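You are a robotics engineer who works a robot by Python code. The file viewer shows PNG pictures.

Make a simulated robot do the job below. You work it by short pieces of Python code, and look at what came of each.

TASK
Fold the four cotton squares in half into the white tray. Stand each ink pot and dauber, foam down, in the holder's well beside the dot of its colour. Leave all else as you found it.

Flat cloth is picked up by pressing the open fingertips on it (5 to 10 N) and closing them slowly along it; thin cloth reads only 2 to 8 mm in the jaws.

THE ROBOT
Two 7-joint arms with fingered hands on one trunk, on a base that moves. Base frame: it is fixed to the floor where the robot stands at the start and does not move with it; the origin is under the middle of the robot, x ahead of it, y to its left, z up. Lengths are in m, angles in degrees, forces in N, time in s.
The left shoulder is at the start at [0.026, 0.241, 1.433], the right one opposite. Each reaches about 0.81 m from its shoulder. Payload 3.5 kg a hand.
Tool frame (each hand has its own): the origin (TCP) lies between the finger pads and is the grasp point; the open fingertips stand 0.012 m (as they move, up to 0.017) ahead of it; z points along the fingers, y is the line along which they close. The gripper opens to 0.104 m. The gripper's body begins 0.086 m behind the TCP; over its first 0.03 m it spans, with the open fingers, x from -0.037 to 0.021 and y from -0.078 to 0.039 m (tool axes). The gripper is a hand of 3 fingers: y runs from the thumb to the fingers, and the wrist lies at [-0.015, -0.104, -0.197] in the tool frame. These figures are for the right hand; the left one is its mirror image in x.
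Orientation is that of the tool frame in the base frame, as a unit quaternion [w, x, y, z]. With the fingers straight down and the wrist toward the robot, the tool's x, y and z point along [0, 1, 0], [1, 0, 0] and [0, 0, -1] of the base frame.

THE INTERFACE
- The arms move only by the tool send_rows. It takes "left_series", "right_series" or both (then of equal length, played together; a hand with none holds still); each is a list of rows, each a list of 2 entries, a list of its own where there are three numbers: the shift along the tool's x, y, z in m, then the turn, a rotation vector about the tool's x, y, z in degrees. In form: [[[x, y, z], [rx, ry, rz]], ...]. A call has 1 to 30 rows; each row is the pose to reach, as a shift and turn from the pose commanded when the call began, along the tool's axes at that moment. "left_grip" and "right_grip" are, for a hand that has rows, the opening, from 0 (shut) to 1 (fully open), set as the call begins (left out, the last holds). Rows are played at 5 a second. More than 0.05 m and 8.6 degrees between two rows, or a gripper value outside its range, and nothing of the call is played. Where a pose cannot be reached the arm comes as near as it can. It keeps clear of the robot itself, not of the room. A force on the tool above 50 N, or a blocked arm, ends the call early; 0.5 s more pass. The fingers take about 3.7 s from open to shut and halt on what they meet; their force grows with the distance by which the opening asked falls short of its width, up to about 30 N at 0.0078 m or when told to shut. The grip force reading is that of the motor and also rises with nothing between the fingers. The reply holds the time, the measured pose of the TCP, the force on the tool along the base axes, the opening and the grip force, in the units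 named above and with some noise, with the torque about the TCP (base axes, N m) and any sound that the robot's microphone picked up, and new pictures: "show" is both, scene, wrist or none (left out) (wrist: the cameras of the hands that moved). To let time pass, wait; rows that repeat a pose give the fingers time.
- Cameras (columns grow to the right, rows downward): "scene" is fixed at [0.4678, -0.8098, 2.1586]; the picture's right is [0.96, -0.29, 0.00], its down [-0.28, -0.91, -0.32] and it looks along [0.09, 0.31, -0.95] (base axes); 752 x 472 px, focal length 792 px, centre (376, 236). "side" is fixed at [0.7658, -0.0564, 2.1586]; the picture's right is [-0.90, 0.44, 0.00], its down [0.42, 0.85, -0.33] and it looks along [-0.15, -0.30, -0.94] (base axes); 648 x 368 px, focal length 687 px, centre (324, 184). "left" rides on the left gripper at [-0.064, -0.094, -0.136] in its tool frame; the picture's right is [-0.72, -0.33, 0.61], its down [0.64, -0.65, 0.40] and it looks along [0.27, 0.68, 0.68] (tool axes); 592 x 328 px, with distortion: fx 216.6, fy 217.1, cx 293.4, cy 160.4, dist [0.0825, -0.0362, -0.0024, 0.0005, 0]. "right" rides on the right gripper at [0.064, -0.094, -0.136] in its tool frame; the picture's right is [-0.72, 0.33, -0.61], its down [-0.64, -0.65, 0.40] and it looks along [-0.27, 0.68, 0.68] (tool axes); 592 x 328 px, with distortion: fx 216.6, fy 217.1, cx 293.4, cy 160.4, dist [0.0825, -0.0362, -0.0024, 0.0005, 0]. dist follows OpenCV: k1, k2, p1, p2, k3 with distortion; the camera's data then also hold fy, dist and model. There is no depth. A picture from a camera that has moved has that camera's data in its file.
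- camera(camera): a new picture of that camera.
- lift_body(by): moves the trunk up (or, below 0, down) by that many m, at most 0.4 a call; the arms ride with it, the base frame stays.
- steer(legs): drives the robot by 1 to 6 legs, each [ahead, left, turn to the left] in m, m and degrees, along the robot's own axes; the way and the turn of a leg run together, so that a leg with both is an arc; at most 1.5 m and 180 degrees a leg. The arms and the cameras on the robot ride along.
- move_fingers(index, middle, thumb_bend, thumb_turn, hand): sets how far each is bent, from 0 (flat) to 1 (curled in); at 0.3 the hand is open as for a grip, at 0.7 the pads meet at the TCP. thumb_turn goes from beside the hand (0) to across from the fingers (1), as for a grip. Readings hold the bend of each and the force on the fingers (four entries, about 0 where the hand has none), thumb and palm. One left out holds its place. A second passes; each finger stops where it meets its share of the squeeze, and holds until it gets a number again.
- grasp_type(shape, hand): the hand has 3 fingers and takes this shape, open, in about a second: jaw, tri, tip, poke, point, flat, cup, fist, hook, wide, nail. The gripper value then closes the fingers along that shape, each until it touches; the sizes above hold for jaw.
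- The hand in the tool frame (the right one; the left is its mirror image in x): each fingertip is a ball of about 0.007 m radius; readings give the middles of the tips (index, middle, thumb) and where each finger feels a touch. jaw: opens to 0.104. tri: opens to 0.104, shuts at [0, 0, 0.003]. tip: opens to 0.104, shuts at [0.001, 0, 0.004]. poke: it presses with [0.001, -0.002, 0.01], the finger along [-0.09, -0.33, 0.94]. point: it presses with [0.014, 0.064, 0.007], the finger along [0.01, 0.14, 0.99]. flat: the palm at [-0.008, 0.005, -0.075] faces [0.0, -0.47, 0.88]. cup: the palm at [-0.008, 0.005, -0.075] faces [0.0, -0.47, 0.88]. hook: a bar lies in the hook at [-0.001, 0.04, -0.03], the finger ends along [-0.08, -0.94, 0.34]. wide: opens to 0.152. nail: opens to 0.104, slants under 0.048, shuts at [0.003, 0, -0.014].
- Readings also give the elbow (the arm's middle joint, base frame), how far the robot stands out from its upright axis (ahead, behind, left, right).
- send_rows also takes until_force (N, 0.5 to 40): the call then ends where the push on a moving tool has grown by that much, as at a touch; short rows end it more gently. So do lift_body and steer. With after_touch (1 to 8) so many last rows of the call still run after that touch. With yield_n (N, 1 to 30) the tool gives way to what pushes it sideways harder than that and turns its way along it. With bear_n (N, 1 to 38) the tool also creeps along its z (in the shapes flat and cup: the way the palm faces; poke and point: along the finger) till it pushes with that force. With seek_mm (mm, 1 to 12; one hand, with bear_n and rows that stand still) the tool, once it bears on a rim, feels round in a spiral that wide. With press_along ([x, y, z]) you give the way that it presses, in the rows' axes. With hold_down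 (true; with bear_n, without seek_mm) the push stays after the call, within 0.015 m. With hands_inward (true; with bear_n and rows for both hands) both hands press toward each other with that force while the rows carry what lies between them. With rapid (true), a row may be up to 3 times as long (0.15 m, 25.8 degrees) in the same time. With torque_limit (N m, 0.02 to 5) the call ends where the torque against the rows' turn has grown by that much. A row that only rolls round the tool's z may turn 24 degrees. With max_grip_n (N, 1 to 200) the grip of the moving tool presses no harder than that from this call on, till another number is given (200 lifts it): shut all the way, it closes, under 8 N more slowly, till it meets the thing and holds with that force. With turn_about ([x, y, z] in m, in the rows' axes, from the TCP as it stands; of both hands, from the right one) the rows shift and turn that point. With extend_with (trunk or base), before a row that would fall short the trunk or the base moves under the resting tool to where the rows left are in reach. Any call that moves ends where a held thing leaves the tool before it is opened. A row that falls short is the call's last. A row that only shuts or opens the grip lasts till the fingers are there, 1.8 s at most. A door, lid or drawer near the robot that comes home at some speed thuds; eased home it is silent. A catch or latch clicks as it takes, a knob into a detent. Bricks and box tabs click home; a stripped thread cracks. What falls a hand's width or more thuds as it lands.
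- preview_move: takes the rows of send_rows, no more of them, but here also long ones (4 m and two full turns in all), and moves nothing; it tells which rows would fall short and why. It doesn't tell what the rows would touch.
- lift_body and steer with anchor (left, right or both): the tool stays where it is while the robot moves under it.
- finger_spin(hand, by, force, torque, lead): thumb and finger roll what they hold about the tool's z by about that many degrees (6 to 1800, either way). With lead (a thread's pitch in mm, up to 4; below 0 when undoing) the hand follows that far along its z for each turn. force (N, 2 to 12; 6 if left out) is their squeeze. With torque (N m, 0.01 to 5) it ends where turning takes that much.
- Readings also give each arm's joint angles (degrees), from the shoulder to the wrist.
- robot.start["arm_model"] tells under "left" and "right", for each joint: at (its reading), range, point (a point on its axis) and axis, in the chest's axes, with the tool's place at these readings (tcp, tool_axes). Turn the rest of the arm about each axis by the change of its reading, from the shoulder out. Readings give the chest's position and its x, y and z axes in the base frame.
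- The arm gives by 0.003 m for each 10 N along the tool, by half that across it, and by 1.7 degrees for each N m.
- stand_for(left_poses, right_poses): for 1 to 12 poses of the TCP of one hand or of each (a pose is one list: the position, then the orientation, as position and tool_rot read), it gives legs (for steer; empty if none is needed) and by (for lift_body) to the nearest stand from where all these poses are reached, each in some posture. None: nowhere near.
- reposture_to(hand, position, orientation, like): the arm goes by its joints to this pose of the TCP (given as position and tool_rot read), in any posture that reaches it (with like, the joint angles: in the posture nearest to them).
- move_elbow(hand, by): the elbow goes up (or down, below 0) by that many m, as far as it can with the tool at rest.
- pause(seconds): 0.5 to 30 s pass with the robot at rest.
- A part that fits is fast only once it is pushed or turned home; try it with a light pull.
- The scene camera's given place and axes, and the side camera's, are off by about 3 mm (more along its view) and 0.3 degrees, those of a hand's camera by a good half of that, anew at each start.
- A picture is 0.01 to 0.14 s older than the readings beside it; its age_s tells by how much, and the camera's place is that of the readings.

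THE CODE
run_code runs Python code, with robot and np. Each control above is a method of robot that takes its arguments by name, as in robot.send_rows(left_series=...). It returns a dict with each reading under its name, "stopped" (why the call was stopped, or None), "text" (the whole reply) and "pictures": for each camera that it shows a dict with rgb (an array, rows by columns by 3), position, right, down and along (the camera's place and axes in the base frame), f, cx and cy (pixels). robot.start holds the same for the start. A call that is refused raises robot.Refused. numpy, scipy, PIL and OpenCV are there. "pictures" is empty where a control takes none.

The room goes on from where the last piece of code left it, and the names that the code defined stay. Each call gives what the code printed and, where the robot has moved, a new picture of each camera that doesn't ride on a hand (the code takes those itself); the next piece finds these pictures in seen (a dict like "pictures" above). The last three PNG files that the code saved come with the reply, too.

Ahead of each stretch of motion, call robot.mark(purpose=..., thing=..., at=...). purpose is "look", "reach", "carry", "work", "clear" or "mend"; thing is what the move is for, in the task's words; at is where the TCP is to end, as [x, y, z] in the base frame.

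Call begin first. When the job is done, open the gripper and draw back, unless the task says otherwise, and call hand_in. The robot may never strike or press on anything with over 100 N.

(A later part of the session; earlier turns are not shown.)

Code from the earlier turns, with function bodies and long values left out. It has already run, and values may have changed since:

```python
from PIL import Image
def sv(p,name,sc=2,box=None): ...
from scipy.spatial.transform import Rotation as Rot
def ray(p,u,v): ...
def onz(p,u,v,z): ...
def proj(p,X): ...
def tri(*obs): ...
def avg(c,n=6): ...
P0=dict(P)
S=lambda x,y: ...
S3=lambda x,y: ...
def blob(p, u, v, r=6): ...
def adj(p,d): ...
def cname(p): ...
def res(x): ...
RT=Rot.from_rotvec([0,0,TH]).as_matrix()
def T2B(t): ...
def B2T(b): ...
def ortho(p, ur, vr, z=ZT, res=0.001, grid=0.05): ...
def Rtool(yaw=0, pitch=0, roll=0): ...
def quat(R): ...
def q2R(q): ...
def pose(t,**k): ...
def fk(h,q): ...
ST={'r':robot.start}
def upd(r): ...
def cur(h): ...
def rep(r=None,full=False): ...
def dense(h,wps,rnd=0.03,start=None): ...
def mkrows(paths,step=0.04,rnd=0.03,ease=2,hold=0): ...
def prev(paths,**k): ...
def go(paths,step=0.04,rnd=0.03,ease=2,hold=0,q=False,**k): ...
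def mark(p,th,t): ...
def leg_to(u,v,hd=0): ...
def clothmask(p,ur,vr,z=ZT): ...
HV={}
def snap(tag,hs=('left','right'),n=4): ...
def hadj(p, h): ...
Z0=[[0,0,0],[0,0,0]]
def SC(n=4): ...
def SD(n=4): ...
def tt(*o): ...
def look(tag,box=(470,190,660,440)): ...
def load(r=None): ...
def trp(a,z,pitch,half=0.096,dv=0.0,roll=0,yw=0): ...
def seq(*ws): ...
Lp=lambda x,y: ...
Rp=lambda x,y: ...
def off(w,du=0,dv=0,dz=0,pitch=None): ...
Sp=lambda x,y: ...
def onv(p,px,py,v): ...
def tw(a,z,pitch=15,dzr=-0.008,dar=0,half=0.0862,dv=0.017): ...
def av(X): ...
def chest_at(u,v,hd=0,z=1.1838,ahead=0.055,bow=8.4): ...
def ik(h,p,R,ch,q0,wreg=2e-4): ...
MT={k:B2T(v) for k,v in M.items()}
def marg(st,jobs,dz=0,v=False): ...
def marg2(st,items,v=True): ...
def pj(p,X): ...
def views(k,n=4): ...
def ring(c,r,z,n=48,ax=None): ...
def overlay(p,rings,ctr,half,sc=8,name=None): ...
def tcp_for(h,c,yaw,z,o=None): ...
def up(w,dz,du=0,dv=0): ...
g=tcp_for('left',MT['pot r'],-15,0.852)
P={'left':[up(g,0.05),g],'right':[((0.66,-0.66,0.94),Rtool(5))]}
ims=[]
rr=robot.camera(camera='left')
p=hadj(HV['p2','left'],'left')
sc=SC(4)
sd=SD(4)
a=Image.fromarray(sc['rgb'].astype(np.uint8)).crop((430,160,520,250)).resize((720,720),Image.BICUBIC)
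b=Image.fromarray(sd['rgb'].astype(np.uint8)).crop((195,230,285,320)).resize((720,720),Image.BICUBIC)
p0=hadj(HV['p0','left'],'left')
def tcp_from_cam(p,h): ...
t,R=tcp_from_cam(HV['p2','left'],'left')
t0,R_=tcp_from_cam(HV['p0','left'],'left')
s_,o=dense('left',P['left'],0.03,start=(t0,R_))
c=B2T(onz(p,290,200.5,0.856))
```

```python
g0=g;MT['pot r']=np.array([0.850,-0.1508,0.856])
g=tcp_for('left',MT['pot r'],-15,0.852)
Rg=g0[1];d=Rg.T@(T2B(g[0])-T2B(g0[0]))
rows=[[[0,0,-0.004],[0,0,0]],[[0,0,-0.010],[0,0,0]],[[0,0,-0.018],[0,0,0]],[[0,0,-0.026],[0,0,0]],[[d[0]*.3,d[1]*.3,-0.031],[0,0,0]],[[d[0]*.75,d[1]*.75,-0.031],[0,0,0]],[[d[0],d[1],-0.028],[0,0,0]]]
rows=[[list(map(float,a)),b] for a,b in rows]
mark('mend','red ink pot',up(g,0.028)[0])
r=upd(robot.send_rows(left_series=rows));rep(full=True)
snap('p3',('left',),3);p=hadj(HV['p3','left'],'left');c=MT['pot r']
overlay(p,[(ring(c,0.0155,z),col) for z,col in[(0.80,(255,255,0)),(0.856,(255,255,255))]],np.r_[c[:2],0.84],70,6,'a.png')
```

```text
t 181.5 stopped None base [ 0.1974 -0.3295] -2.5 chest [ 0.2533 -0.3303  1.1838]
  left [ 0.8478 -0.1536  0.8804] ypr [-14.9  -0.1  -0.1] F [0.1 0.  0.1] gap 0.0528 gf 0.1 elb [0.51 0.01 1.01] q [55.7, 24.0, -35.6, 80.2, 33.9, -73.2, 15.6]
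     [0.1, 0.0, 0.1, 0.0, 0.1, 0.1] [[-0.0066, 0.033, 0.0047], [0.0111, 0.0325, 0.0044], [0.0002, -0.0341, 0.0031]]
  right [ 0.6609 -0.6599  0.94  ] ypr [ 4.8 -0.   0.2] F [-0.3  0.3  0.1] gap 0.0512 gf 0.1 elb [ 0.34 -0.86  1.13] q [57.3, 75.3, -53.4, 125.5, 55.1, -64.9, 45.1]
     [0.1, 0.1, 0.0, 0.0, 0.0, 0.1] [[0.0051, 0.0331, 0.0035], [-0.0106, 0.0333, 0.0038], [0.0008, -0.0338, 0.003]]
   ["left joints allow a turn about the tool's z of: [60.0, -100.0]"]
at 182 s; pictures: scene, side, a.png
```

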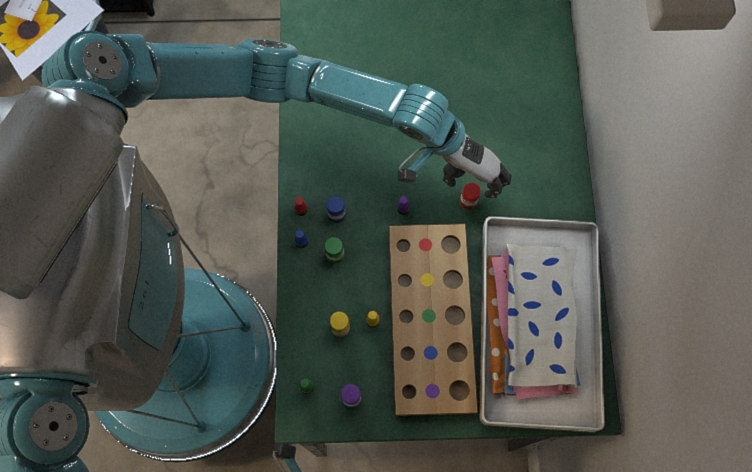

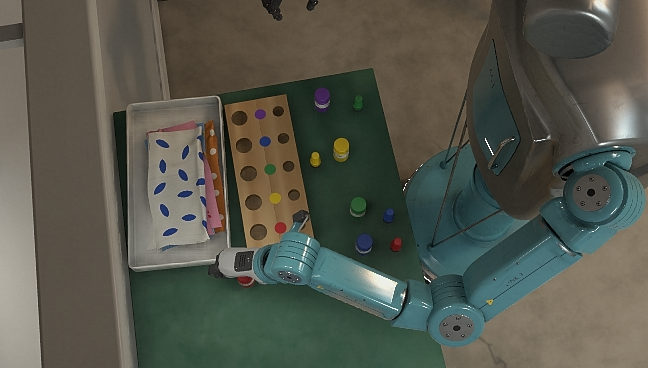

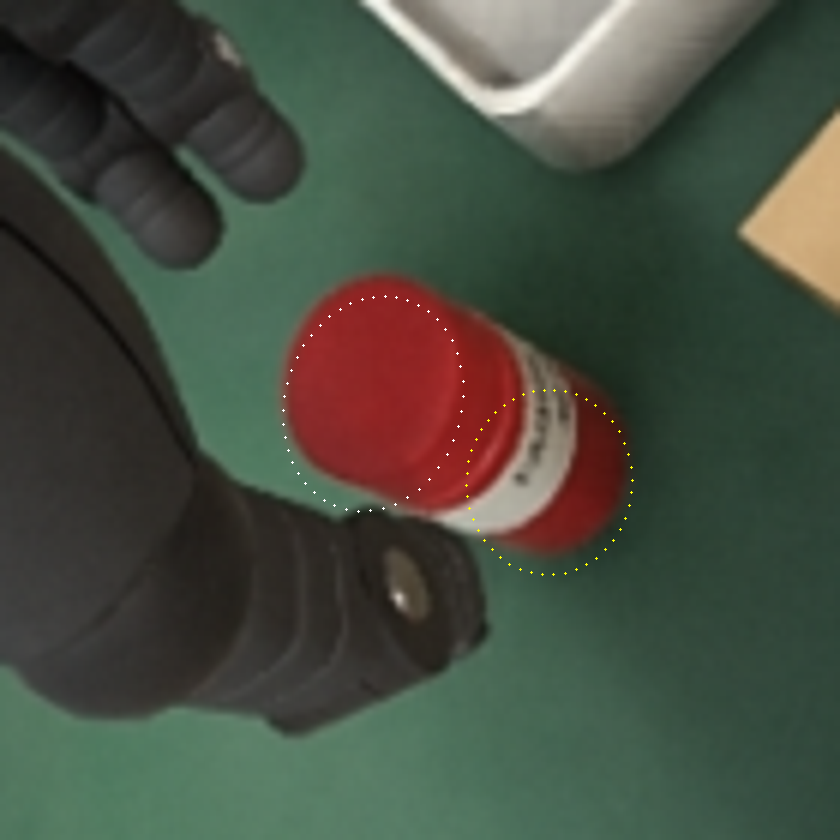

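```python
from scipy.ndimage import map_coordinates, gaussian_filter
from scipy.spatial import ConvexHull
def chroma(p,sig=0.6):
    a=np.asarray(p['rgb']).astype(float);a=np.stack([gaussian_filter(a[...,k],sig) for k in range(3)],-1)
    return np.log(a+8)
def edge_score(LI,Q,Nn,d=1.0):
    def at(P_): return np.stack([map_coordinates(LI[...,k],[P_[:,1]-.5,P_[:,0]-.5],order=1,mode='nearest') for k in range(3)],-1)
    return np.linalg.norm(at(Q+d*Nn)-at(Q-d*Nn),axis=1)
def fit_circle(p,c,r,z,rng=0.005,step=0.00025,arc=None,cap=0.5,n=60):
    # best centre of a level circle, by the edge strength along it
    LI=chroma(p);best=[];a=np.linspace(0,2*np.pi,n,endpoint=False)
    if arc is not None:
        cam=B2T(p['position']);a0=np.arctan2(cam[1]-c[1],cam[0]-c[0]);a=a0+np.radians(np.linspace(arc[0],arc[1],n))
    e=np.c_[np.cos(a),np.sin(a),0*a]
    X=np.r_[c[:2],z]+r*e;Q0=pj(p,X@RT.T);tg=pj(p,(X+1e-3*np.c_[-e[:,1],e[:,0],0*a])@RT.T)-Q0;Nn=np.c_[tg[:,1],-tg[:,0]];Nn/=np.linalg.norm(Nn,axis=1)[:,None]
    Ju=(pj(p,(X+[1e-3,0,0])@RT.T)-Q0)*1e3;Jv=(pj(p,(X+[0,1e-3,0])@RT.T)-Q0)*1e3
    for du in np.arange(-rng,rng+1e-9,step):
        for dv in np.arange(-rng,rng+1e-9,step):
            best.append((np.minimum(edge_score(LI,Q0+Ju*du+Jv*dv,Nn),cap).mean(),du,dv))
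    s,du,dv=max(best);return np.array([c[0]+du,c[1]+dv]),round(float(s),3)
for r_ in(0.0145,0.015,0.0155): print('top',r_,fit_circle(p,MT['pot r'],r_,0.856))
for r_ in(0.015,0.0155,0.016): print('bot',r_,fit_circle(p,MT['pot r'],r_,0.801,arc=(-85,85)))
sc=SC(6);print('scene',fit_circle(sc,MT['pot r'],0.015,0.856))
p0=hadj(HV['p0','left'],'left');p0r=hadj(HV['p0','right'],'right')
for k,pp in(('W r',p0),('W y',p0),('W g',p0),('W g',p0r),('W b',p0r),('W p',p0r)):
    print(k,MT[k][:2],[(r_,)+fit_circle(pp,MT[k],r_,0.822,rng=0.002) for r_ in(0.017,0.0175,0.018)])
```

```text
top 0.0145 (array([ 0.852 , -0.1533]), 0.424)
top 0.015 (array([ 0.8522, -0.153 ]), 0.433)
top 0.0155 (array([ 0.8528, -0.1528]), 0.437)
bot 0.015 (array([ 0.8515, -0.154 ]), 0.49)
bot 0.0155 (array([ 0.8528, -0.1535]), 0.493)
bot 0.016 (array([ 0.8532, -0.1533]), 0.492)
scene (array([ 0.8515, -0.1533]), 0.463)
W r [ 0.8133 -0.2406] [(0.017, array([ 0.8133, -0.2406]), 0.49), (0.0175, array([ 0.8136, -0.2401]), 0.49), (0.018, array([ 0.8138, -0.2399]), 0.49)]
W y [ 0.8133 -0.3049] [(0.017, array([ 0.8141, -0.3044]), 0.5), (0.0175, array([ 0.8138, -0.3034]), 0.5), (0.018, array([ 0.8133, -0.3036]), 0.5)]
W g [ 0.8135 -0.3687] [(0.017, array([ 0.8135, -0.3679]), 0.5), (0.0175, array([ 0.8135, -0.3669]), 0.5), (0.018, array([ 0.8132, -0.3672]), 0.489)]
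W g [ 0.8135 -0.3687] [(0.017, array([ 0.8127, -0.3697]), 0.497), (0.0175, array([ 0.8132, -0.3694]), 0.497), (0.018, array([ 0.8135, -0.3692]), 0.492)]
W b [ 0.813  -0.4326] [(0.017, array([ 0.8132, -0.4336]), 0.5), (0.0175, array([ 0.8137, -0.4333]), 0.5), (0.018, array([ 0.8132, -0.4336]), 0.5)]
W p [ 0.813  -0.4967] [(0.017, array([ 0.8137, -0.4977]), 0.5), (0.0175, array([ 0.8132, -0.4974]), 0.5), (0.018, array([ 0.8127, -0.4979]), 0.498)]
at 182 s; pictures: none, as the robot has not moved
```

```python
MT['pot r']=np.array([0.8522,-0.1532,0.856]);g=tcp_for('left',MT['pot r'],-15,0.852)
def tipcircle(h,r=None):
    T=np.array((r or ST['r'])[h+'_fingertips']);A=2*(T[1:,:2]-T[0,:2]);b=(T[1:,:2]**2).sum(1)-(T[0,:2]**2).sum();c=np.linalg.solve(A,b)
    return np.round(c,4),round(float(np.linalg.norm(T[0,:2]-c)-0.007),4)
mark('reach','red ink pot',g[0])
r=go({'left':[up(g,0.018),g]},step=0.008,rnd=0.005,ease=1,until_force=4,q=True)
rep()
if not r['stopped']:
    r=upd(robot.send_rows(left_series=[Z0],left_grip=0.0,max_grip_n=10));rep(full=True);print(r['left_touch'],tipcircle('left'))
snap('p4',('left',),3);p=hadj(HV['p4','left'],'left');c=MT['pot r']
overlay(p,[(ring(c,0.0155,z),col) for z,col in[(0.80,(255,255,0)),(0.856,(255,255,255))]],np.r_[c[:2],0.84],70,6,'a.png')
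```

```text
t 183.2 stopped None base [ 0.1974 -0.3295] -2.5 chest [ 0.2533 -0.3303  1.1838]
  left [ 0.8517 -0.1552  0.8524] ypr [-14.9  -0.    0. ] F [0.  0.2 0.4] gap 0.0528 gf 0.1 elb [0.5 0.  1. ] q [54.2, 22.8, -36.2, 76.4, 32.7, -68.9, 14.6]
  right [ 0.6609 -0.6599  0.9398] ypr [ 4.8 -0.   0.2] F [-0.1  0.3  0.2] gap 0.0512 gf 0.2 elb [ 0.34 -0.86  1.13] q [57.3, 75.3, -53.4, 125.4, 55.1, -64.9, 45.1]
   ["left joints allow a turn about the tool's z of: [60.0, -90.0]"]
t 185.2 stopped None base [ 0.1974 -0.3295] -2.5 chest [ 0.2532 -0.3303  1.1838]
  left [ 0.8517 -0.1549  0.852 ] ypr [-14.9  -0.    0. ] F [-0.3  0.4  1.8] gap 0.0248 gf 6.8 elb [0.5 0.  1. ] q [54.2, 22.8, -36.2, 76.4, 32.6, -68.8, 14.6]
     [3.7, 4.1, 0.1, 0.0, 7.9, 0.0] [[-0.0055, 0.0186, 0.0039], [0.0114, 0.0176, 0.0042], [-0.0013, -0.0199, 0.0031]]
  right [ 0.6608 -0.6599  0.9398] ypr [ 4.8 -0.   0.2] F [-0.1  0.1  0.2] gap 0.0512 gf 0.1 elb [ 0.34 -0.86  1.13] q [57.3, 75.2, -53.4, 125.4, 55.1, -64.9, 45.1]
     [0.0, 0.0, 0.0, 0.0, 0.1, 0.1] [[0.0051, 0.0331, 0.0035], [-0.0106, 0.0333, 0.0038], [0.0008, -0.0338, 0.003]]
   ["left joints allow a turn about the tool's z of: [60.0, -90.0]"]
[[-0.004, 0.0142, 0.004], [0.0087, 0.0143, 0.0034], [-0.0014, -0.0149, 0.0032]] (array([ 0.0019, -0.0001]), 0.0131)
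at 185 s; pictures: scene, side, a.png
```

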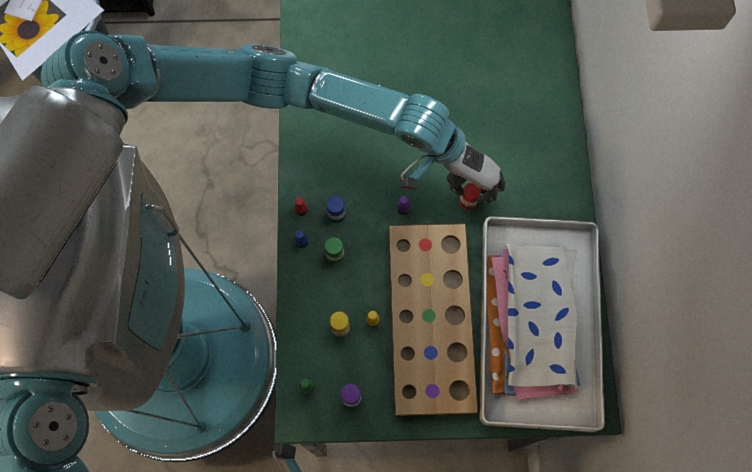

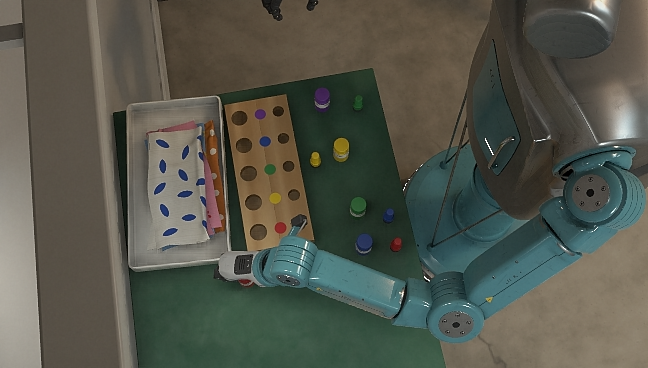

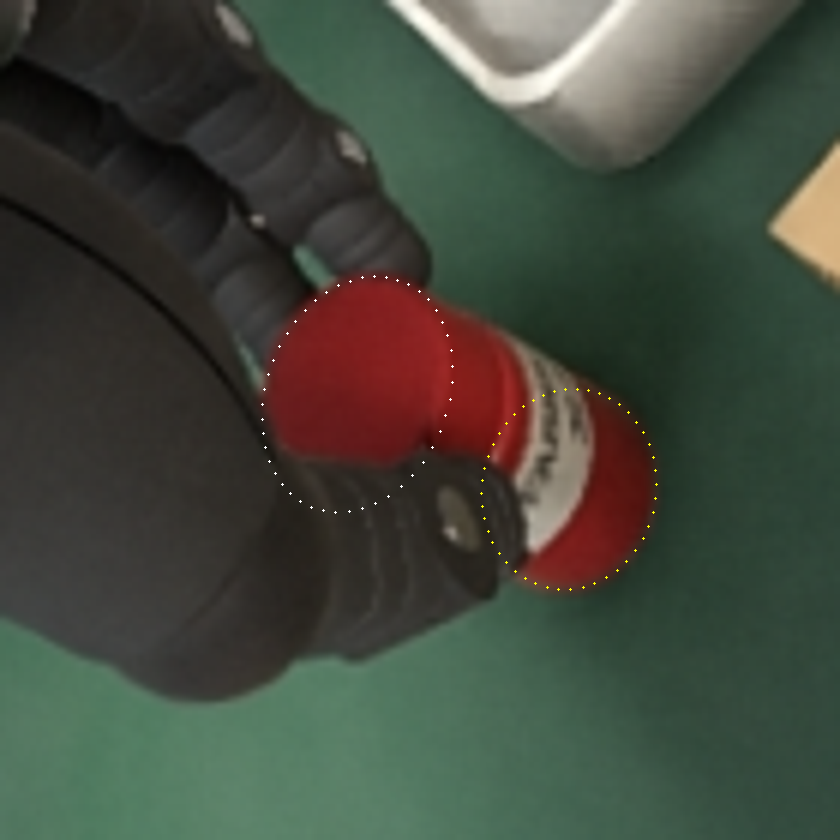

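```python
HOLD={}
HOLD['left']=dict(o=np.array([0.002,0.0]),L=0.052)
w=tcp_for('left',MT['W r'],-15,0.882,HOLD['left']['o'])
mark('carry','red ink pot',up(w,-0.026)[0])
r=go({'left':[up(g,0.040),up(w,0.010),w]},step=0.022,rnd=0.02);print(tipcircle('left'),r['left_finger forces'])
def foot_pred(h):
    t,R=cur(h);return B2T(t+R@np.r_[HOLD[h]['o'],HOLD[h]['L']])
def check(h,wk,rad,tag,wr=None,name='a.png',n=4):
    snap(tag,(h,),n);p=hadj(HV[tag,h],h);f=foot_pred(h);wr=wr or (0.0175 if wk[0]=='W' else 0.0122)
    c,s=fit_circle(p,f,rad,f[2]+0.0005,rng=0.004,arc=(-80,80),cap=1.5)
    cw,sw=fit_circle(p,MT[wk],wr,0.822,rng=0.0025,arc=(-70,70),cap=1.0)
    print('foot pred',f,'fit',np.round(c,4),s,'| well',MT[wk][:2],'fit',np.round(cw,4),sw)
    overlay(p,[(ring(c,rad,f[2]),(255,255,0)),(ring(cw,wr,0.822),(0,255,255))],np.r_[f[:2],f[2]+0.012],50,9,name)
    return c,cw
c,cw=check('left','W r',0.0155,'p5')
```

```text
t 187.3 stopped None base [ 0.1974 -0.3295] -2.5 chest [ 0.2533 -0.3302  1.1842]
  left [ 0.8128 -0.2425  0.882 ] ypr [-14.8  -0.    0. ] F [-0.1  0.4 -0.6] gap 0.0244 gf 7.1 elb [ 0.51 -0.03  0.99] q [54.7, 16.7, -41.5, 87.3, 25.3, -79.4, 27.4]
  right [ 0.661  -0.6598  0.9397] ypr [ 4.8 -0.1  0.2] F [-0.3  0.4  0. ] gap 0.0512 gf 0.1 elb [ 0.34 -0.86  1.13] q [57.2, 75.2, -53.4, 125.4, 55.0, -64.9, 45.1]
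   ["left joints allow a turn about the tool's z of: [80.0, -100.0]"]
(array([ 0.0019, -0.0001]), 0.0131) [3.5, 3.8, 0.0, 0.0, 6.9, 0.1]
foot pred [ 0.8133 -0.2406  0.83  ] fit [ 0.8128 -0.2408] 0.576 | well [ 0.8133 -0.2406] fit [ 0.8128 -0.2404] 0.868
at 187 s; pictures: scene, side, a.png
```

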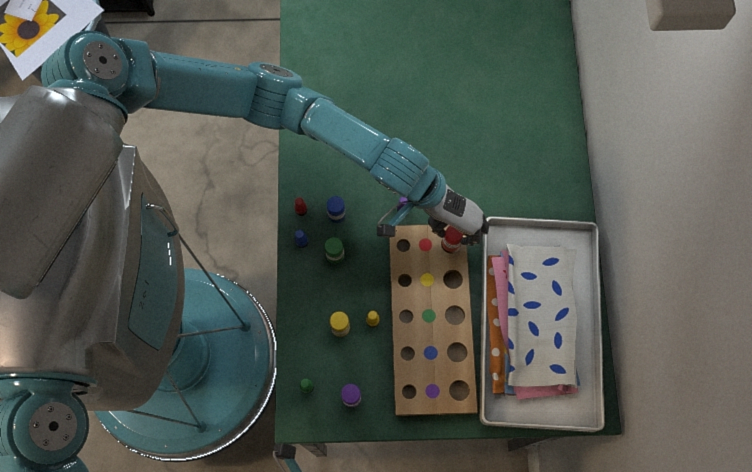

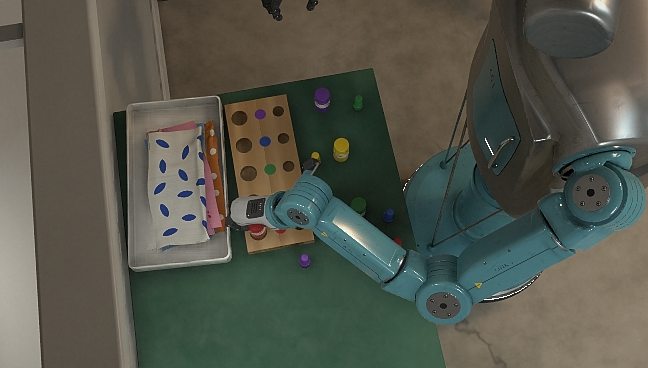

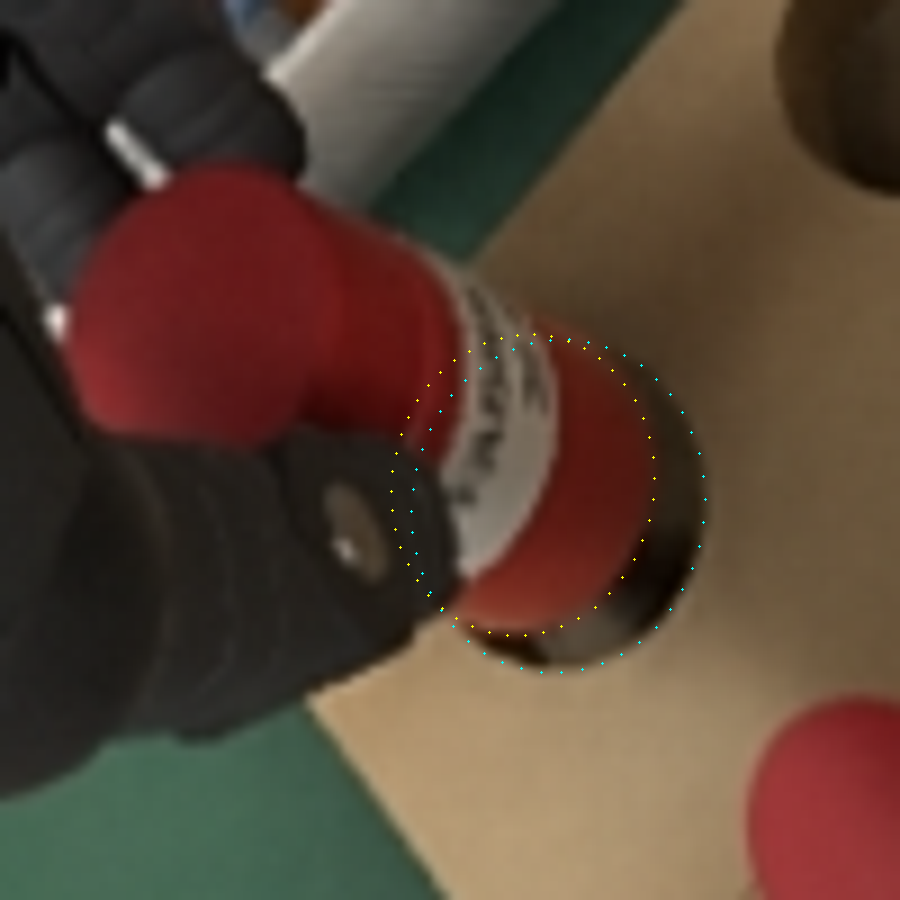

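```python
def lower(h,dz,corr=(0,0),step=0.005,force=3.5):
    t,R=cur(h);c=R.T@T2B([corr[0],corr[1],0]);d=R.T@np.array([0,0,-1.]);n=int(np.ceil(dz/step))
    rows=[[list(map(float,c+d*dz*(i+1)/n)),[0,0,0]] for i in range(n)]
    r=upd(robot.send_rows(**{h+'_series':rows},until_force=force));rep1(h);return r
def rep1(h):
    r=ST['r'];R=RT.T@q2R(r[h+'_tool_rot'])@np.array([[0,1,0],[1,0,0],[0,0,-1.]]);e=Rot.from_matrix(R).as_euler('ZYX',degrees=True)
    print('t',r['t'],r['stopped'],h,B2T(r[h+'_position']),'ypr',np.round([e[0],-e[1],e[2]],1),'F',np.round(B2T(r[h+'_force']),1),'gap',r[h+'_finger_gap'],'ff',r[h+'_finger forces'],'q',np.round(r[h+'_joint angles']),'chest',B2T(r['chest position']))
    known=('t:','left_','right_','trunk travel','robot x','stands out','chest ','left joints','right joints')
    ex=[l for l in r['text'].split('\n') if l and not l.startswith(known)]
    if ex: print('  ',ex)
r=lower('left',0.031,corr=(0,0.0003));print('foot',foot_pred('left'))
snap('p6',('left',),2);p=hadj(HV['p6','left'],'left');overlay(p,[(ring(MT['W r'],0.0175,0.822),(0,255,255))],np.r_[MT['W r'][:2],0.835],55,8,'a.png');
```

```text
t 189.3 stopped in row 7 (left hand): the force on the tool changed by as much as was asked; the commanded pose now lies on the row's line, as far along as the tool got left [ 0.8127 -0.2427  0.8582] ypr [-14.9  -0.    0. ] F [-0.5  0.8  1.8] gap 0.0224 ff [4.3, 4.1, 0.0, 0.1, 8.2, 0.0] q [ 53.  16. -42.  85.  24. -76.  27.] chest [ 0.253  -0.3303  1.1842]
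   ["stopped in row 7 (left hand): the force on the tool changed by as much as was asked; the commanded pose now lies on the row's line, as far along as the tool got"]
foot [ 0.8132 -0.2407  0.8062]
at 189 s; pictures: scene, side, a.png
```

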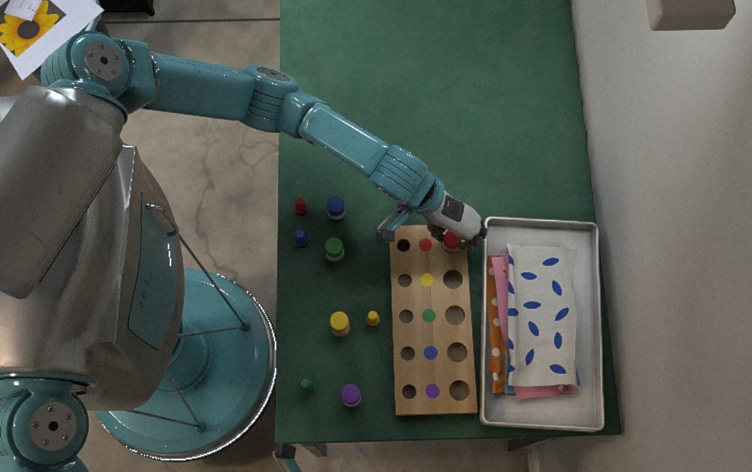

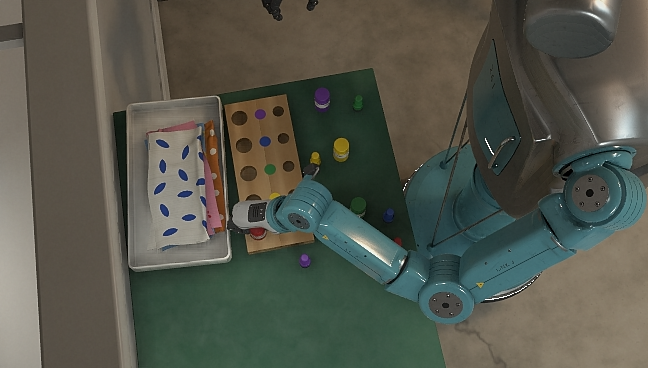

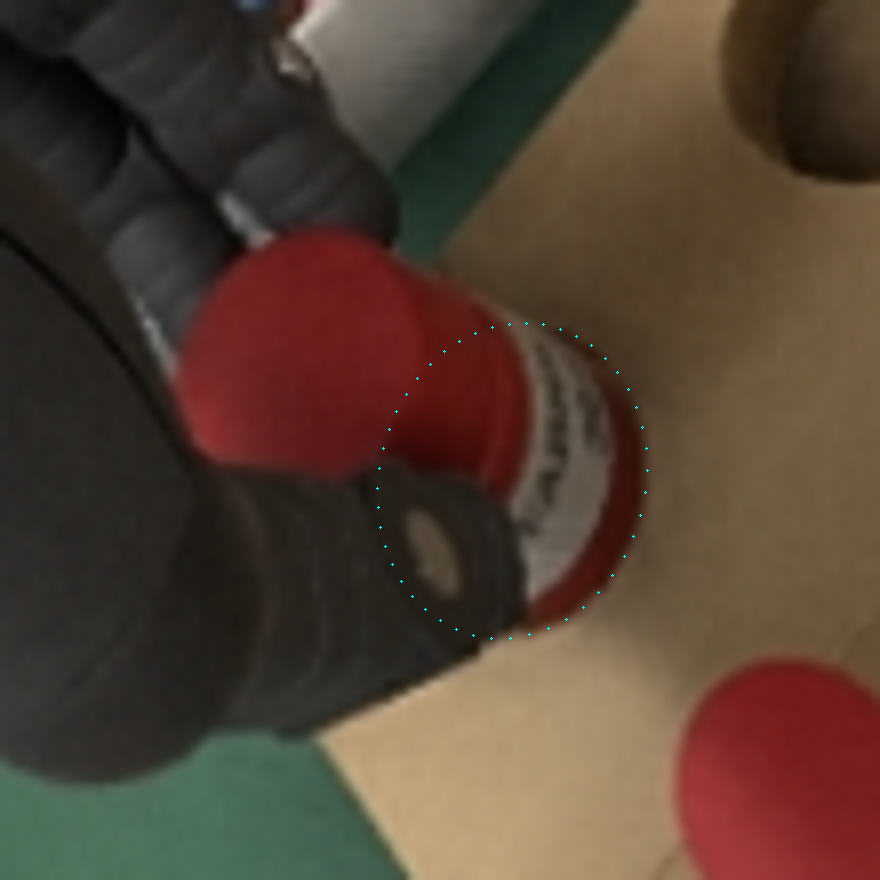

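```python
def release_to(h,wps,grip,thing_old,thing_new,rise=0.035,step=0.035,other=None):
    t,R=cur(h);t=B2T(t);P={h:[((t[0],t[1],t[2]+rise+0.012),R)]+wps}
    if other: P.update(other)
    rows=mkrows(P,step=step,rnd=0.02,ease=2)
    for k in rows: rows[k]=[Z0]+rows[k]
    pr=robot.preview_move(**rows)
    if not pr['text'].startswith('every row is in reach'): print(pr['text']);return None
    mark('reach',thing_new,wps[-1][0])
    r=upd(robot.send_rows(**rows,**{h+'_grip':grip}));rep1(h);return r
def see(h,k,tag,name='a.png'):
    snap(tag,(h,),3);p=hadj(HV[tag,h],h);pot=k.startswith('pot');rt,zt,rb=(0.015,0.856,0.0155) if pot else (0.007,0.848,0.0095)
    c1,s1=fit_circle(p,MT[k],rt,zt,rng=0.004,cap=1.0);c2,s2=fit_circle(p,MT[k],rb,0.8005,rng=0.004,arc=(-80,80),cap=1.0)
    print(k,MT[k][:2],'top',np.round(c1,4),s1,'foot',np.round(c2,4),s2)
    overlay(p,[(ring(c1,rt,zt),(255,255,255)),(ring(c2,rb,0.8005),(255,255,0))],np.r_[MT[k][:2],0.84],70,6,name);return c1,c2
g=tcp_for('left',MT['pot b'],-32,0.852,(0.002,0))
r=release_to('left',[up(g,0.056,0.01),up(g,0.030)],0.48,'red ink pot','blue ink pot')
if r: see('left','pot b','p7')
```

```text
t 193.2 None left [ 0.6103 -0.174   0.881 ] ypr [-32.3   0.1   0.1] F [0.1 0.3 0.6] gap 0.0472 ff [0.0, 0.0, 0.0, 0.0, 0.0, 0.0] q [ 26.  44. -32. 136.  37. -82.  25.] chest [ 0.2532 -0.3303  1.1842]
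pot b [ 0.6117 -0.1727] top [ 0.6119 -0.1722] 0.55 foot [ 0.6114 -0.1725] 0.426
at 193 s; pictures: scene, side, a.png
```

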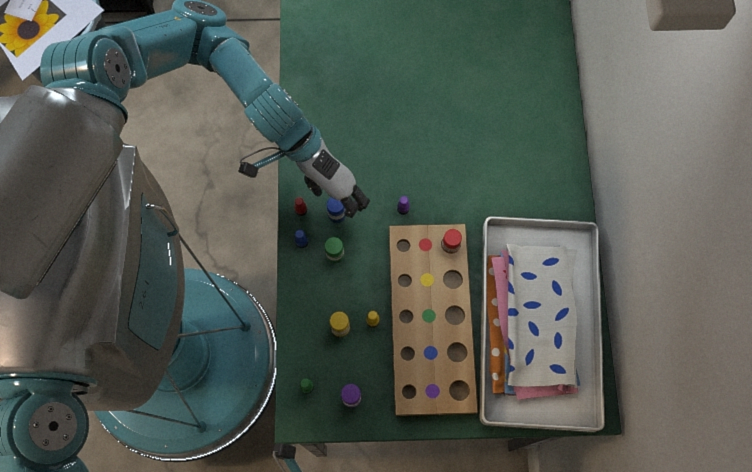

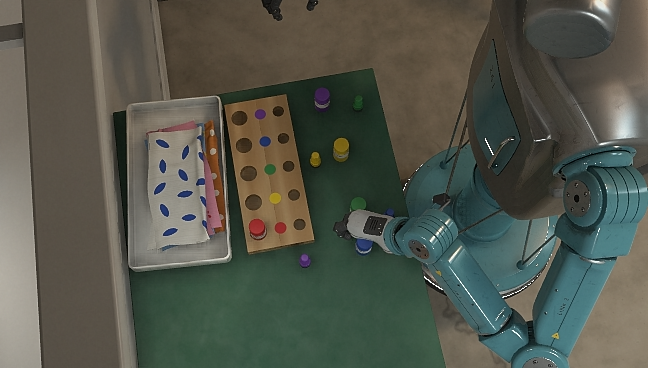

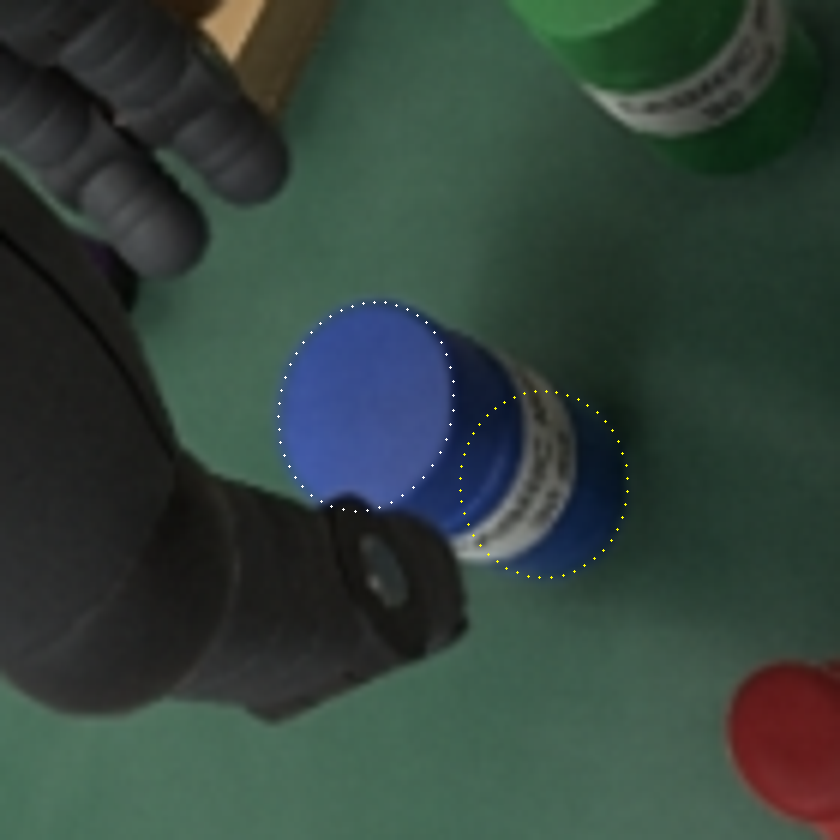

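```python
def grasp(h,g,thing,N=10):
    mark('reach',thing,g[0])
    r=go({h:[g]},step=0.008,ease=1,until_force=4,q=True);rep1(h)
    if r['stopped']: return False
    r=upd(robot.send_rows(**{h+'_series':[Z0],h+'_grip':0.0},max_grip_n=N));rep1(h)
    o,rad=tipcircle(h);print('  tips',r[h+'_fingertips'],'touch',r[h+'_touch'],o,rad)
    HOLD[h]=dict(o=np.array(o),L=B2T(r[h+'_position'])[2]-0.800)
    ff=r[h+'_finger forces'];return min(ff[0],ff[1])>0.8 and ff[4]>2.5
def carry(h,wk,yaw,via,thing,step=0.032,zf=0.830):
    w=tcp_for(h,MT[wk],yaw,float(zf+HOLD[h]['L']),HOLD[h]['o']);P={h:via+[up(w,0.024),w]}
    pr=robot.preview_move(**mkrows(P,step=step,rnd=0.022))
    if not pr['text'].startswith('every row is in reach'): print(pr['text']);return None
    mark('carry',thing,up(w,-0.023)[0]);r=go(P,step=step,rnd=0.022,q=True);rep1(h);print('  ',tipcircle(h));return r
if grasp('left',g,'blue ink pot'):
    r=carry('left','W b',-34,[up(g,0.040),up(g,0.068,0.055,-0.045)],'blue ink pot')
    if r: c,cw=check('left','W b',0.0155,'p8')
```

```text
t 194.9 None left [ 0.6113 -0.1734  0.8517] ypr [-31.7  -0.1   0. ] F [0.2 0.5 0.3] gap 0.0472 ff [0.0, 0.0, 0.0, 0.0, 0.0, 0.1] q [ 22.  44. -33. 134.  33. -77.  24.] chest [ 0.2532 -0.3303  1.1842]
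t 196.4 None left [ 0.6114 -0.1735  0.8521] ypr [-31.7   0.    0.1] F [ 0.1  0.  -0.1] gap 0.0232 ff [4.3, 3.7, 0.0, 0.0, 7.6, 0.0] q [ 22.  44. -33. 134.  33. -77.  24.] chest [ 0.2532 -0.3303  1.1842]
  tips [[-0.0057, 0.0201, 0.0036], [0.0109, 0.019, 0.0043], [0.0005, -0.0191, 0.0028]] touch [[-0.0039, 0.0148, 0.0036], [0.0073, 0.0148, 0.0039], [0.0012, -0.0141, 0.0038]] [0.0014 0.0011] 0.0132
t 199.9 None left [ 0.8102 -0.4342  0.8817] ypr [-34.2  -0.2   0.2] F [-0.2  0.5  0.2] gap 0.0232 ff [5.2, 4.4, 0.0, 0.0, 9.8, 0.0] q [ 71.  -5. -61.  57.  37. -64.  22.] chest [ 0.2529 -0.3303  1.1847]
   (array([0.0014, 0.0011]), 0.0132)
foot pred [ 0.8119 -0.4335  0.8296] fit [ 0.8079 -0.4315] 0.874 | well [ 0.813  -0.4326] fit [ 0.813  -0.4321] 0.898
at 200 s; pictures: scene, side, a.png
```

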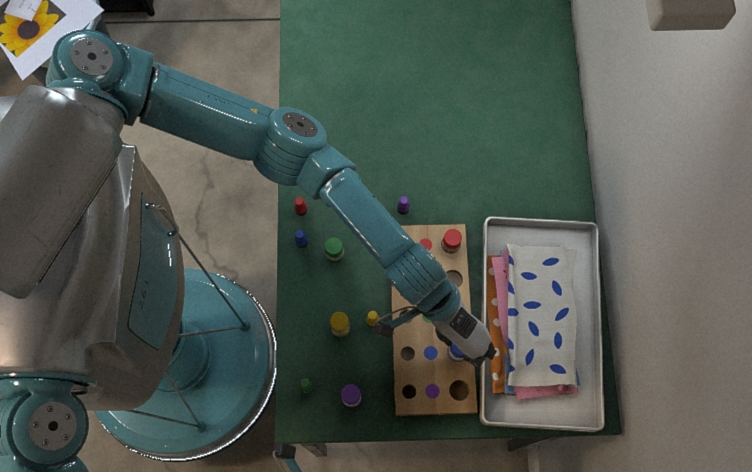

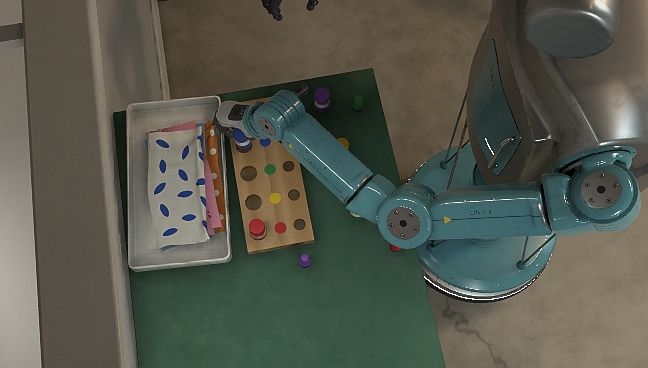

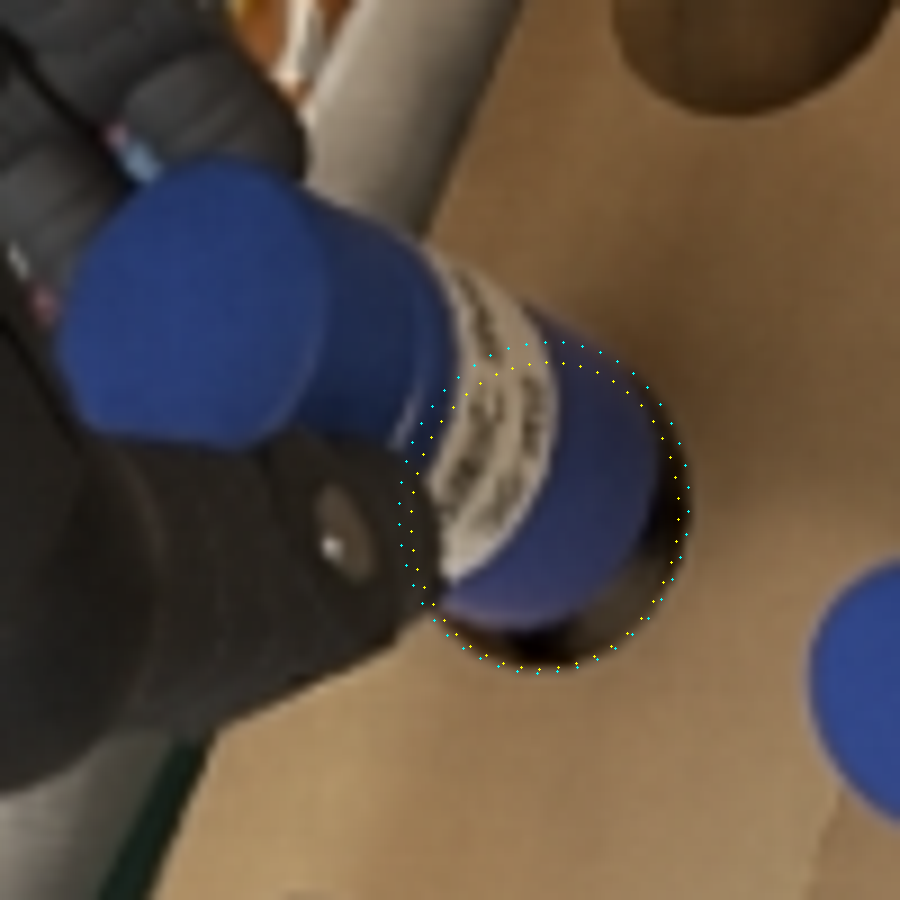

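```python
def check(h,wk,rad,tag,wr=None,name='a.png',n=4,rng=0.00225,new=True):
    if new: snap(tag,(h,),n)
    p=hadj(HV[tag,h],h);f=foot_pred(h);wr=wr or (0.0175 if wk[0]=='W' else 0.0122)
    c,s=fit_circle(p,f,rad,f[2]+0.0005,rng=rng,arc=(-75,75),cap=0.8)
    cw,sw=fit_circle(p,MT[wk],wr,0.822,rng=0.002,arc=(-70,70),cap=1.0)
    print('foot pred',f,'fit',np.round(c,4),s,'| well',MT[wk][:2],'fit',np.round(cw,4),sw,'corr',np.round(cw-c,4))
    overlay(p,[(ring(c,rad,f[2]),(255,255,0)),(ring(cw,wr,0.822),(0,255,255))],np.r_[f[:2],f[2]+0.012],50,9,name)
    return c,cw
c,cw=check('left','W b',0.0155,'p8',new=False)
corr=cw-c
if np.abs(corr-[0.0013,0.0012]).max()<0.001:
    r=lower('left',0.029,corr=corr);print('foot',foot_pred('left'))
```

```text
foot pred [ 0.8119 -0.4335  0.8296] fit [ 0.8112 -0.434 ] 0.625 | well [ 0.813  -0.4326] fit [ 0.813  -0.4321] 0.898 corr [0.0018 0.0019]
t 201.8 stopped in row 6 (left hand): the force on the tool changed by as much as was asked; the commanded pose now lies on the row's line, as far along as the tool got left [ 0.8118 -0.4328  0.8576] ypr [-34.2  -0.1   0.1] F [-0.1 -0.   0.9] gap 0.0232 ff [5.8, 4.9, 0.0, 0.1, 9.3, 0.0] q [ 75.  -4. -73.  54.  45. -56.  26.] chest [ 0.253  -0.3303  1.1843]
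   ["stopped in row 6 (left hand): the force on the tool changed by as much as was asked; the commanded pose now lies on the row's line, as far along as the tool got"]
foot [ 0.8135 -0.4321  0.8055]
at 202 s; pictures: scene, side, a.png
```

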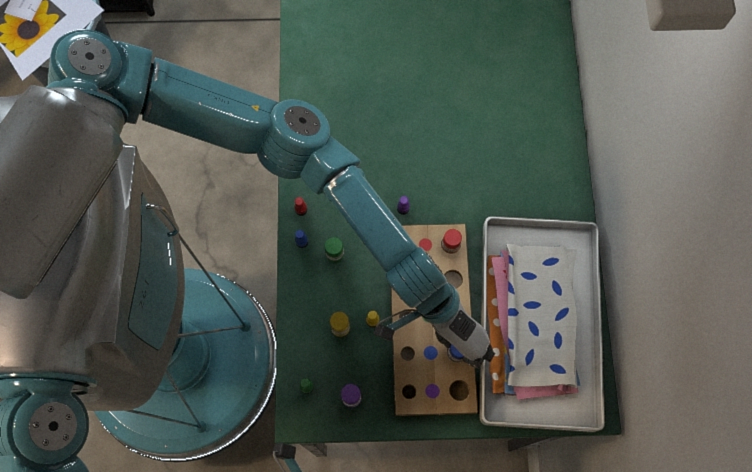

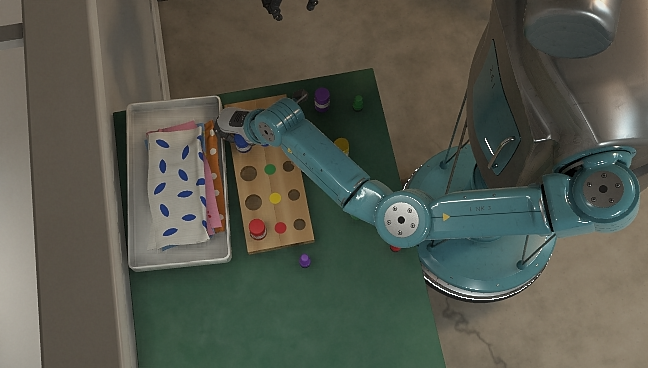

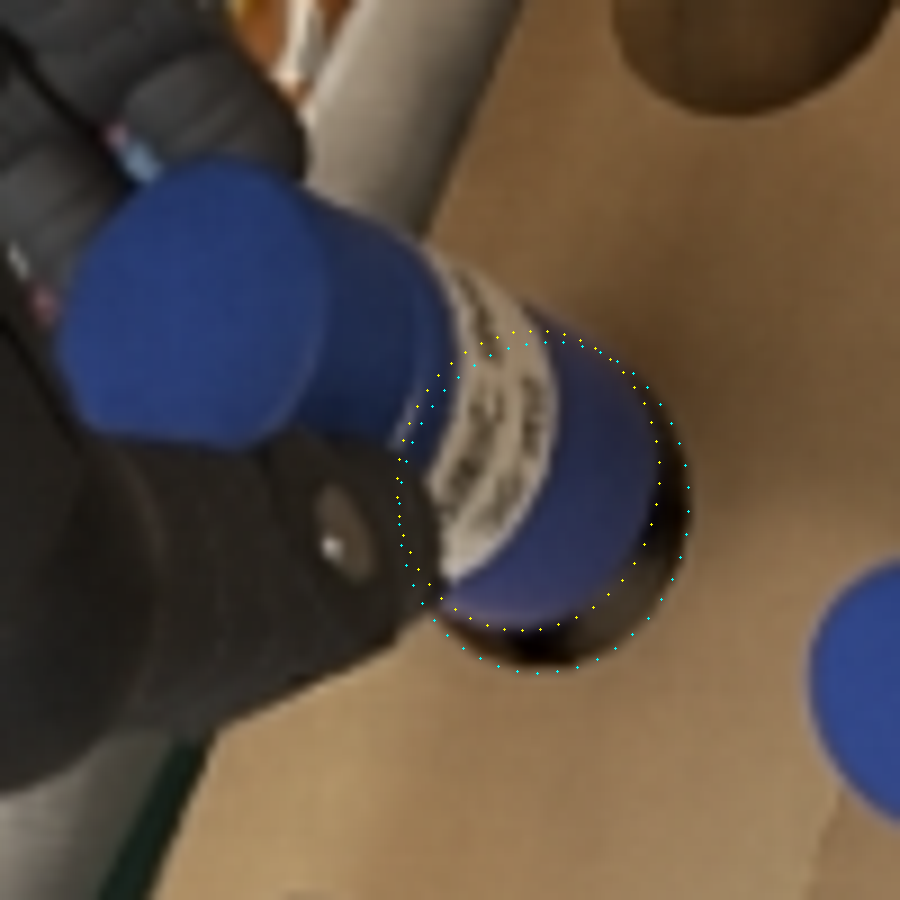

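```python
g=tcp_for('left',MT['d p'],-25,0.844,(0.002,0.001))
r=release_to('left',[up(g,0.062,0.005,-0.01),up(g,0.030)],0.44,'blue ink pot','purple dauber')
if r: c1,c2=see('left','d p','p9')
```

```text
t 206.0 None left [ 0.7308 -0.1657  0.8735] ypr [-25.2  -0.1   0. ] F [0.4 0.2 0.5] gap 0.0424 ff [0.0, 0.0, 0.0, 0.1, 0.0, 0.0] q [ 63.  49. -66. 110.  46. -63.  37.] chest [ 0.2531 -0.3303  1.1844]
d p [ 0.7329 -0.1649] top [ 0.7324 -0.1637] 0.349 foot [ 0.7361 -0.1642] 0.654
at 206 s; pictures: scene, side, a.png
```

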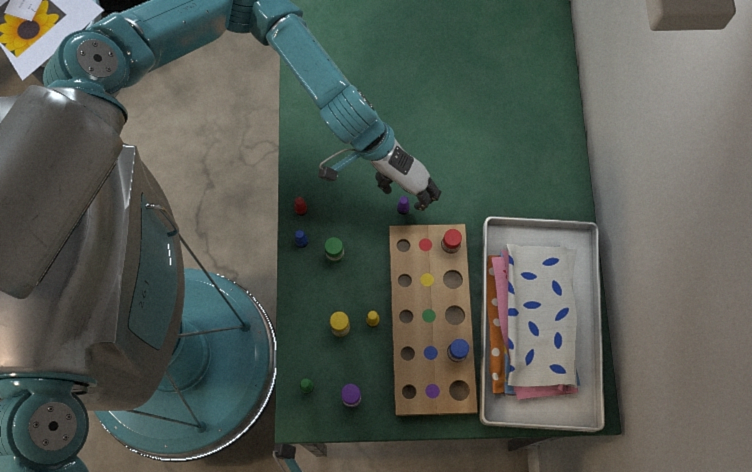

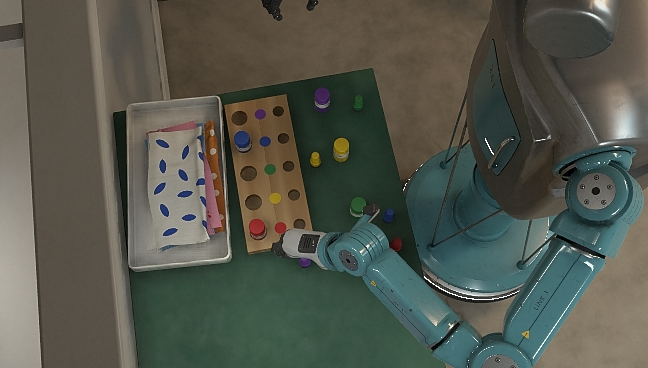

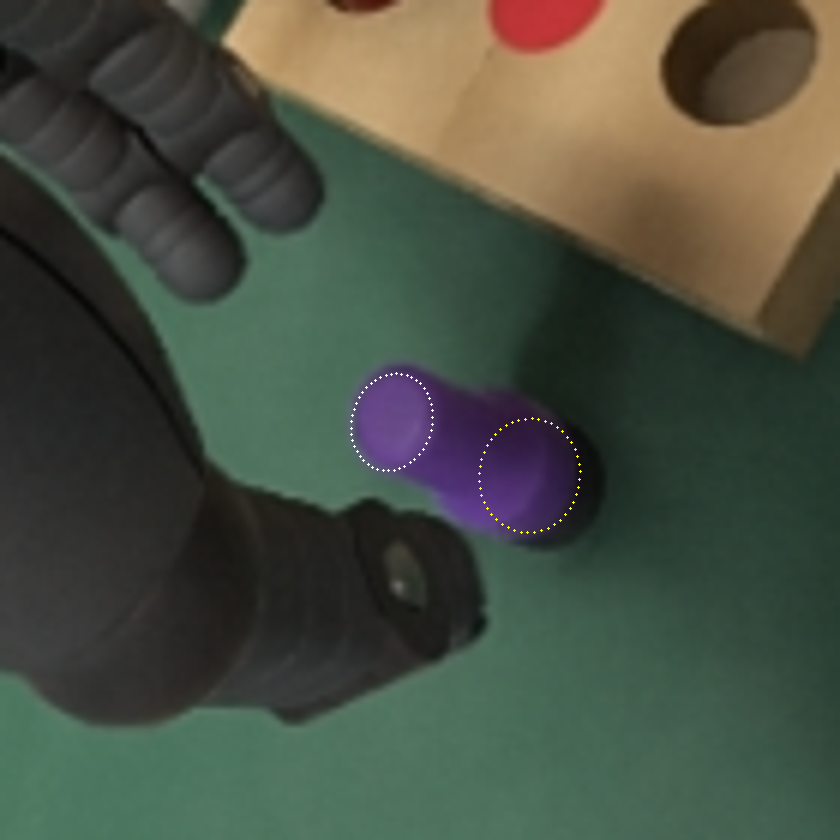

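```python
p=hadj(HV['p9','left'],'left');c=MT['d p']
for r_ in(0.007,0.0075,0.008): print('top',r_,fit_circle(p,c,r_,0.848,rng=0.002,cap=1.0))
for r_ in(0.009,0.0095,0.010,0.0105,0.011): print('foot',r_,fit_circle(p,c,r_,0.8005,rng=0.0015,arc=(-75,75),cap=1.0))
pp=dict(p);pp['rgb']=np.clip(255*(p['rgb']/255.)**0.6*1.1,0,255)
overlay(pp,[(ring(c,r_,z,40),col) for r_,z,col in[(0.0105,0.8,(255,255,0)),(0.0105,0.808,(255,128,0)),(0.0105,0.826,(0,255,0)),(0.0075,0.848,(255,255,255))]],np.r_[c[:2],0.826],30,16,'a.png');
for k in('w r','w y'): print(k,MT[k][:2],[(r_,)+fit_circle(p,MT[k],r_,0.822,rng=0.002,cap=1.2) for r_ in(0.0115,0.012,0.0125,0.013)])
```

```text
top 0.007 (array([ 0.7324, -0.1637]), 0.349)
top 0.0075 (array([ 0.7324, -0.1647]), 0.362)
top 0.008 (array([ 0.7321, -0.1644]), 0.335)
foot 0.009 (array([ 0.7314, -0.1659]), 0.594)
foot 0.0095 (array([ 0.7314, -0.1652]), 0.635)
foot 0.01 (array([ 0.7319, -0.1649]), 0.663)
foot 0.0105 (array([ 0.7324, -0.1647]), 0.691)
foot 0.011 (array([ 0.7331, -0.1647]), 0.702)
w r [ 0.7296 -0.2404] [(0.0115, array([ 0.7283, -0.2396]), 1.039), (0.012, array([ 0.7291, -0.2396]), 1.044), (0.0125, array([ 0.7293, -0.2396]), 1.02), (0.013, array([ 0.7288, -0.2399]), 0.763)]
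w y [ 0.7294 -0.3044] [(0.0115, array([ 0.7284, -0.3031]), 1.007), (0.012, array([ 0.7289, -0.3031]), 1.03), (0.0125, array([ 0.7289, -0.3029]), 0.972), (0.013, array([ 0.7284, -0.3031]), 0.706)]
at 206 s; pictures: a.png
```

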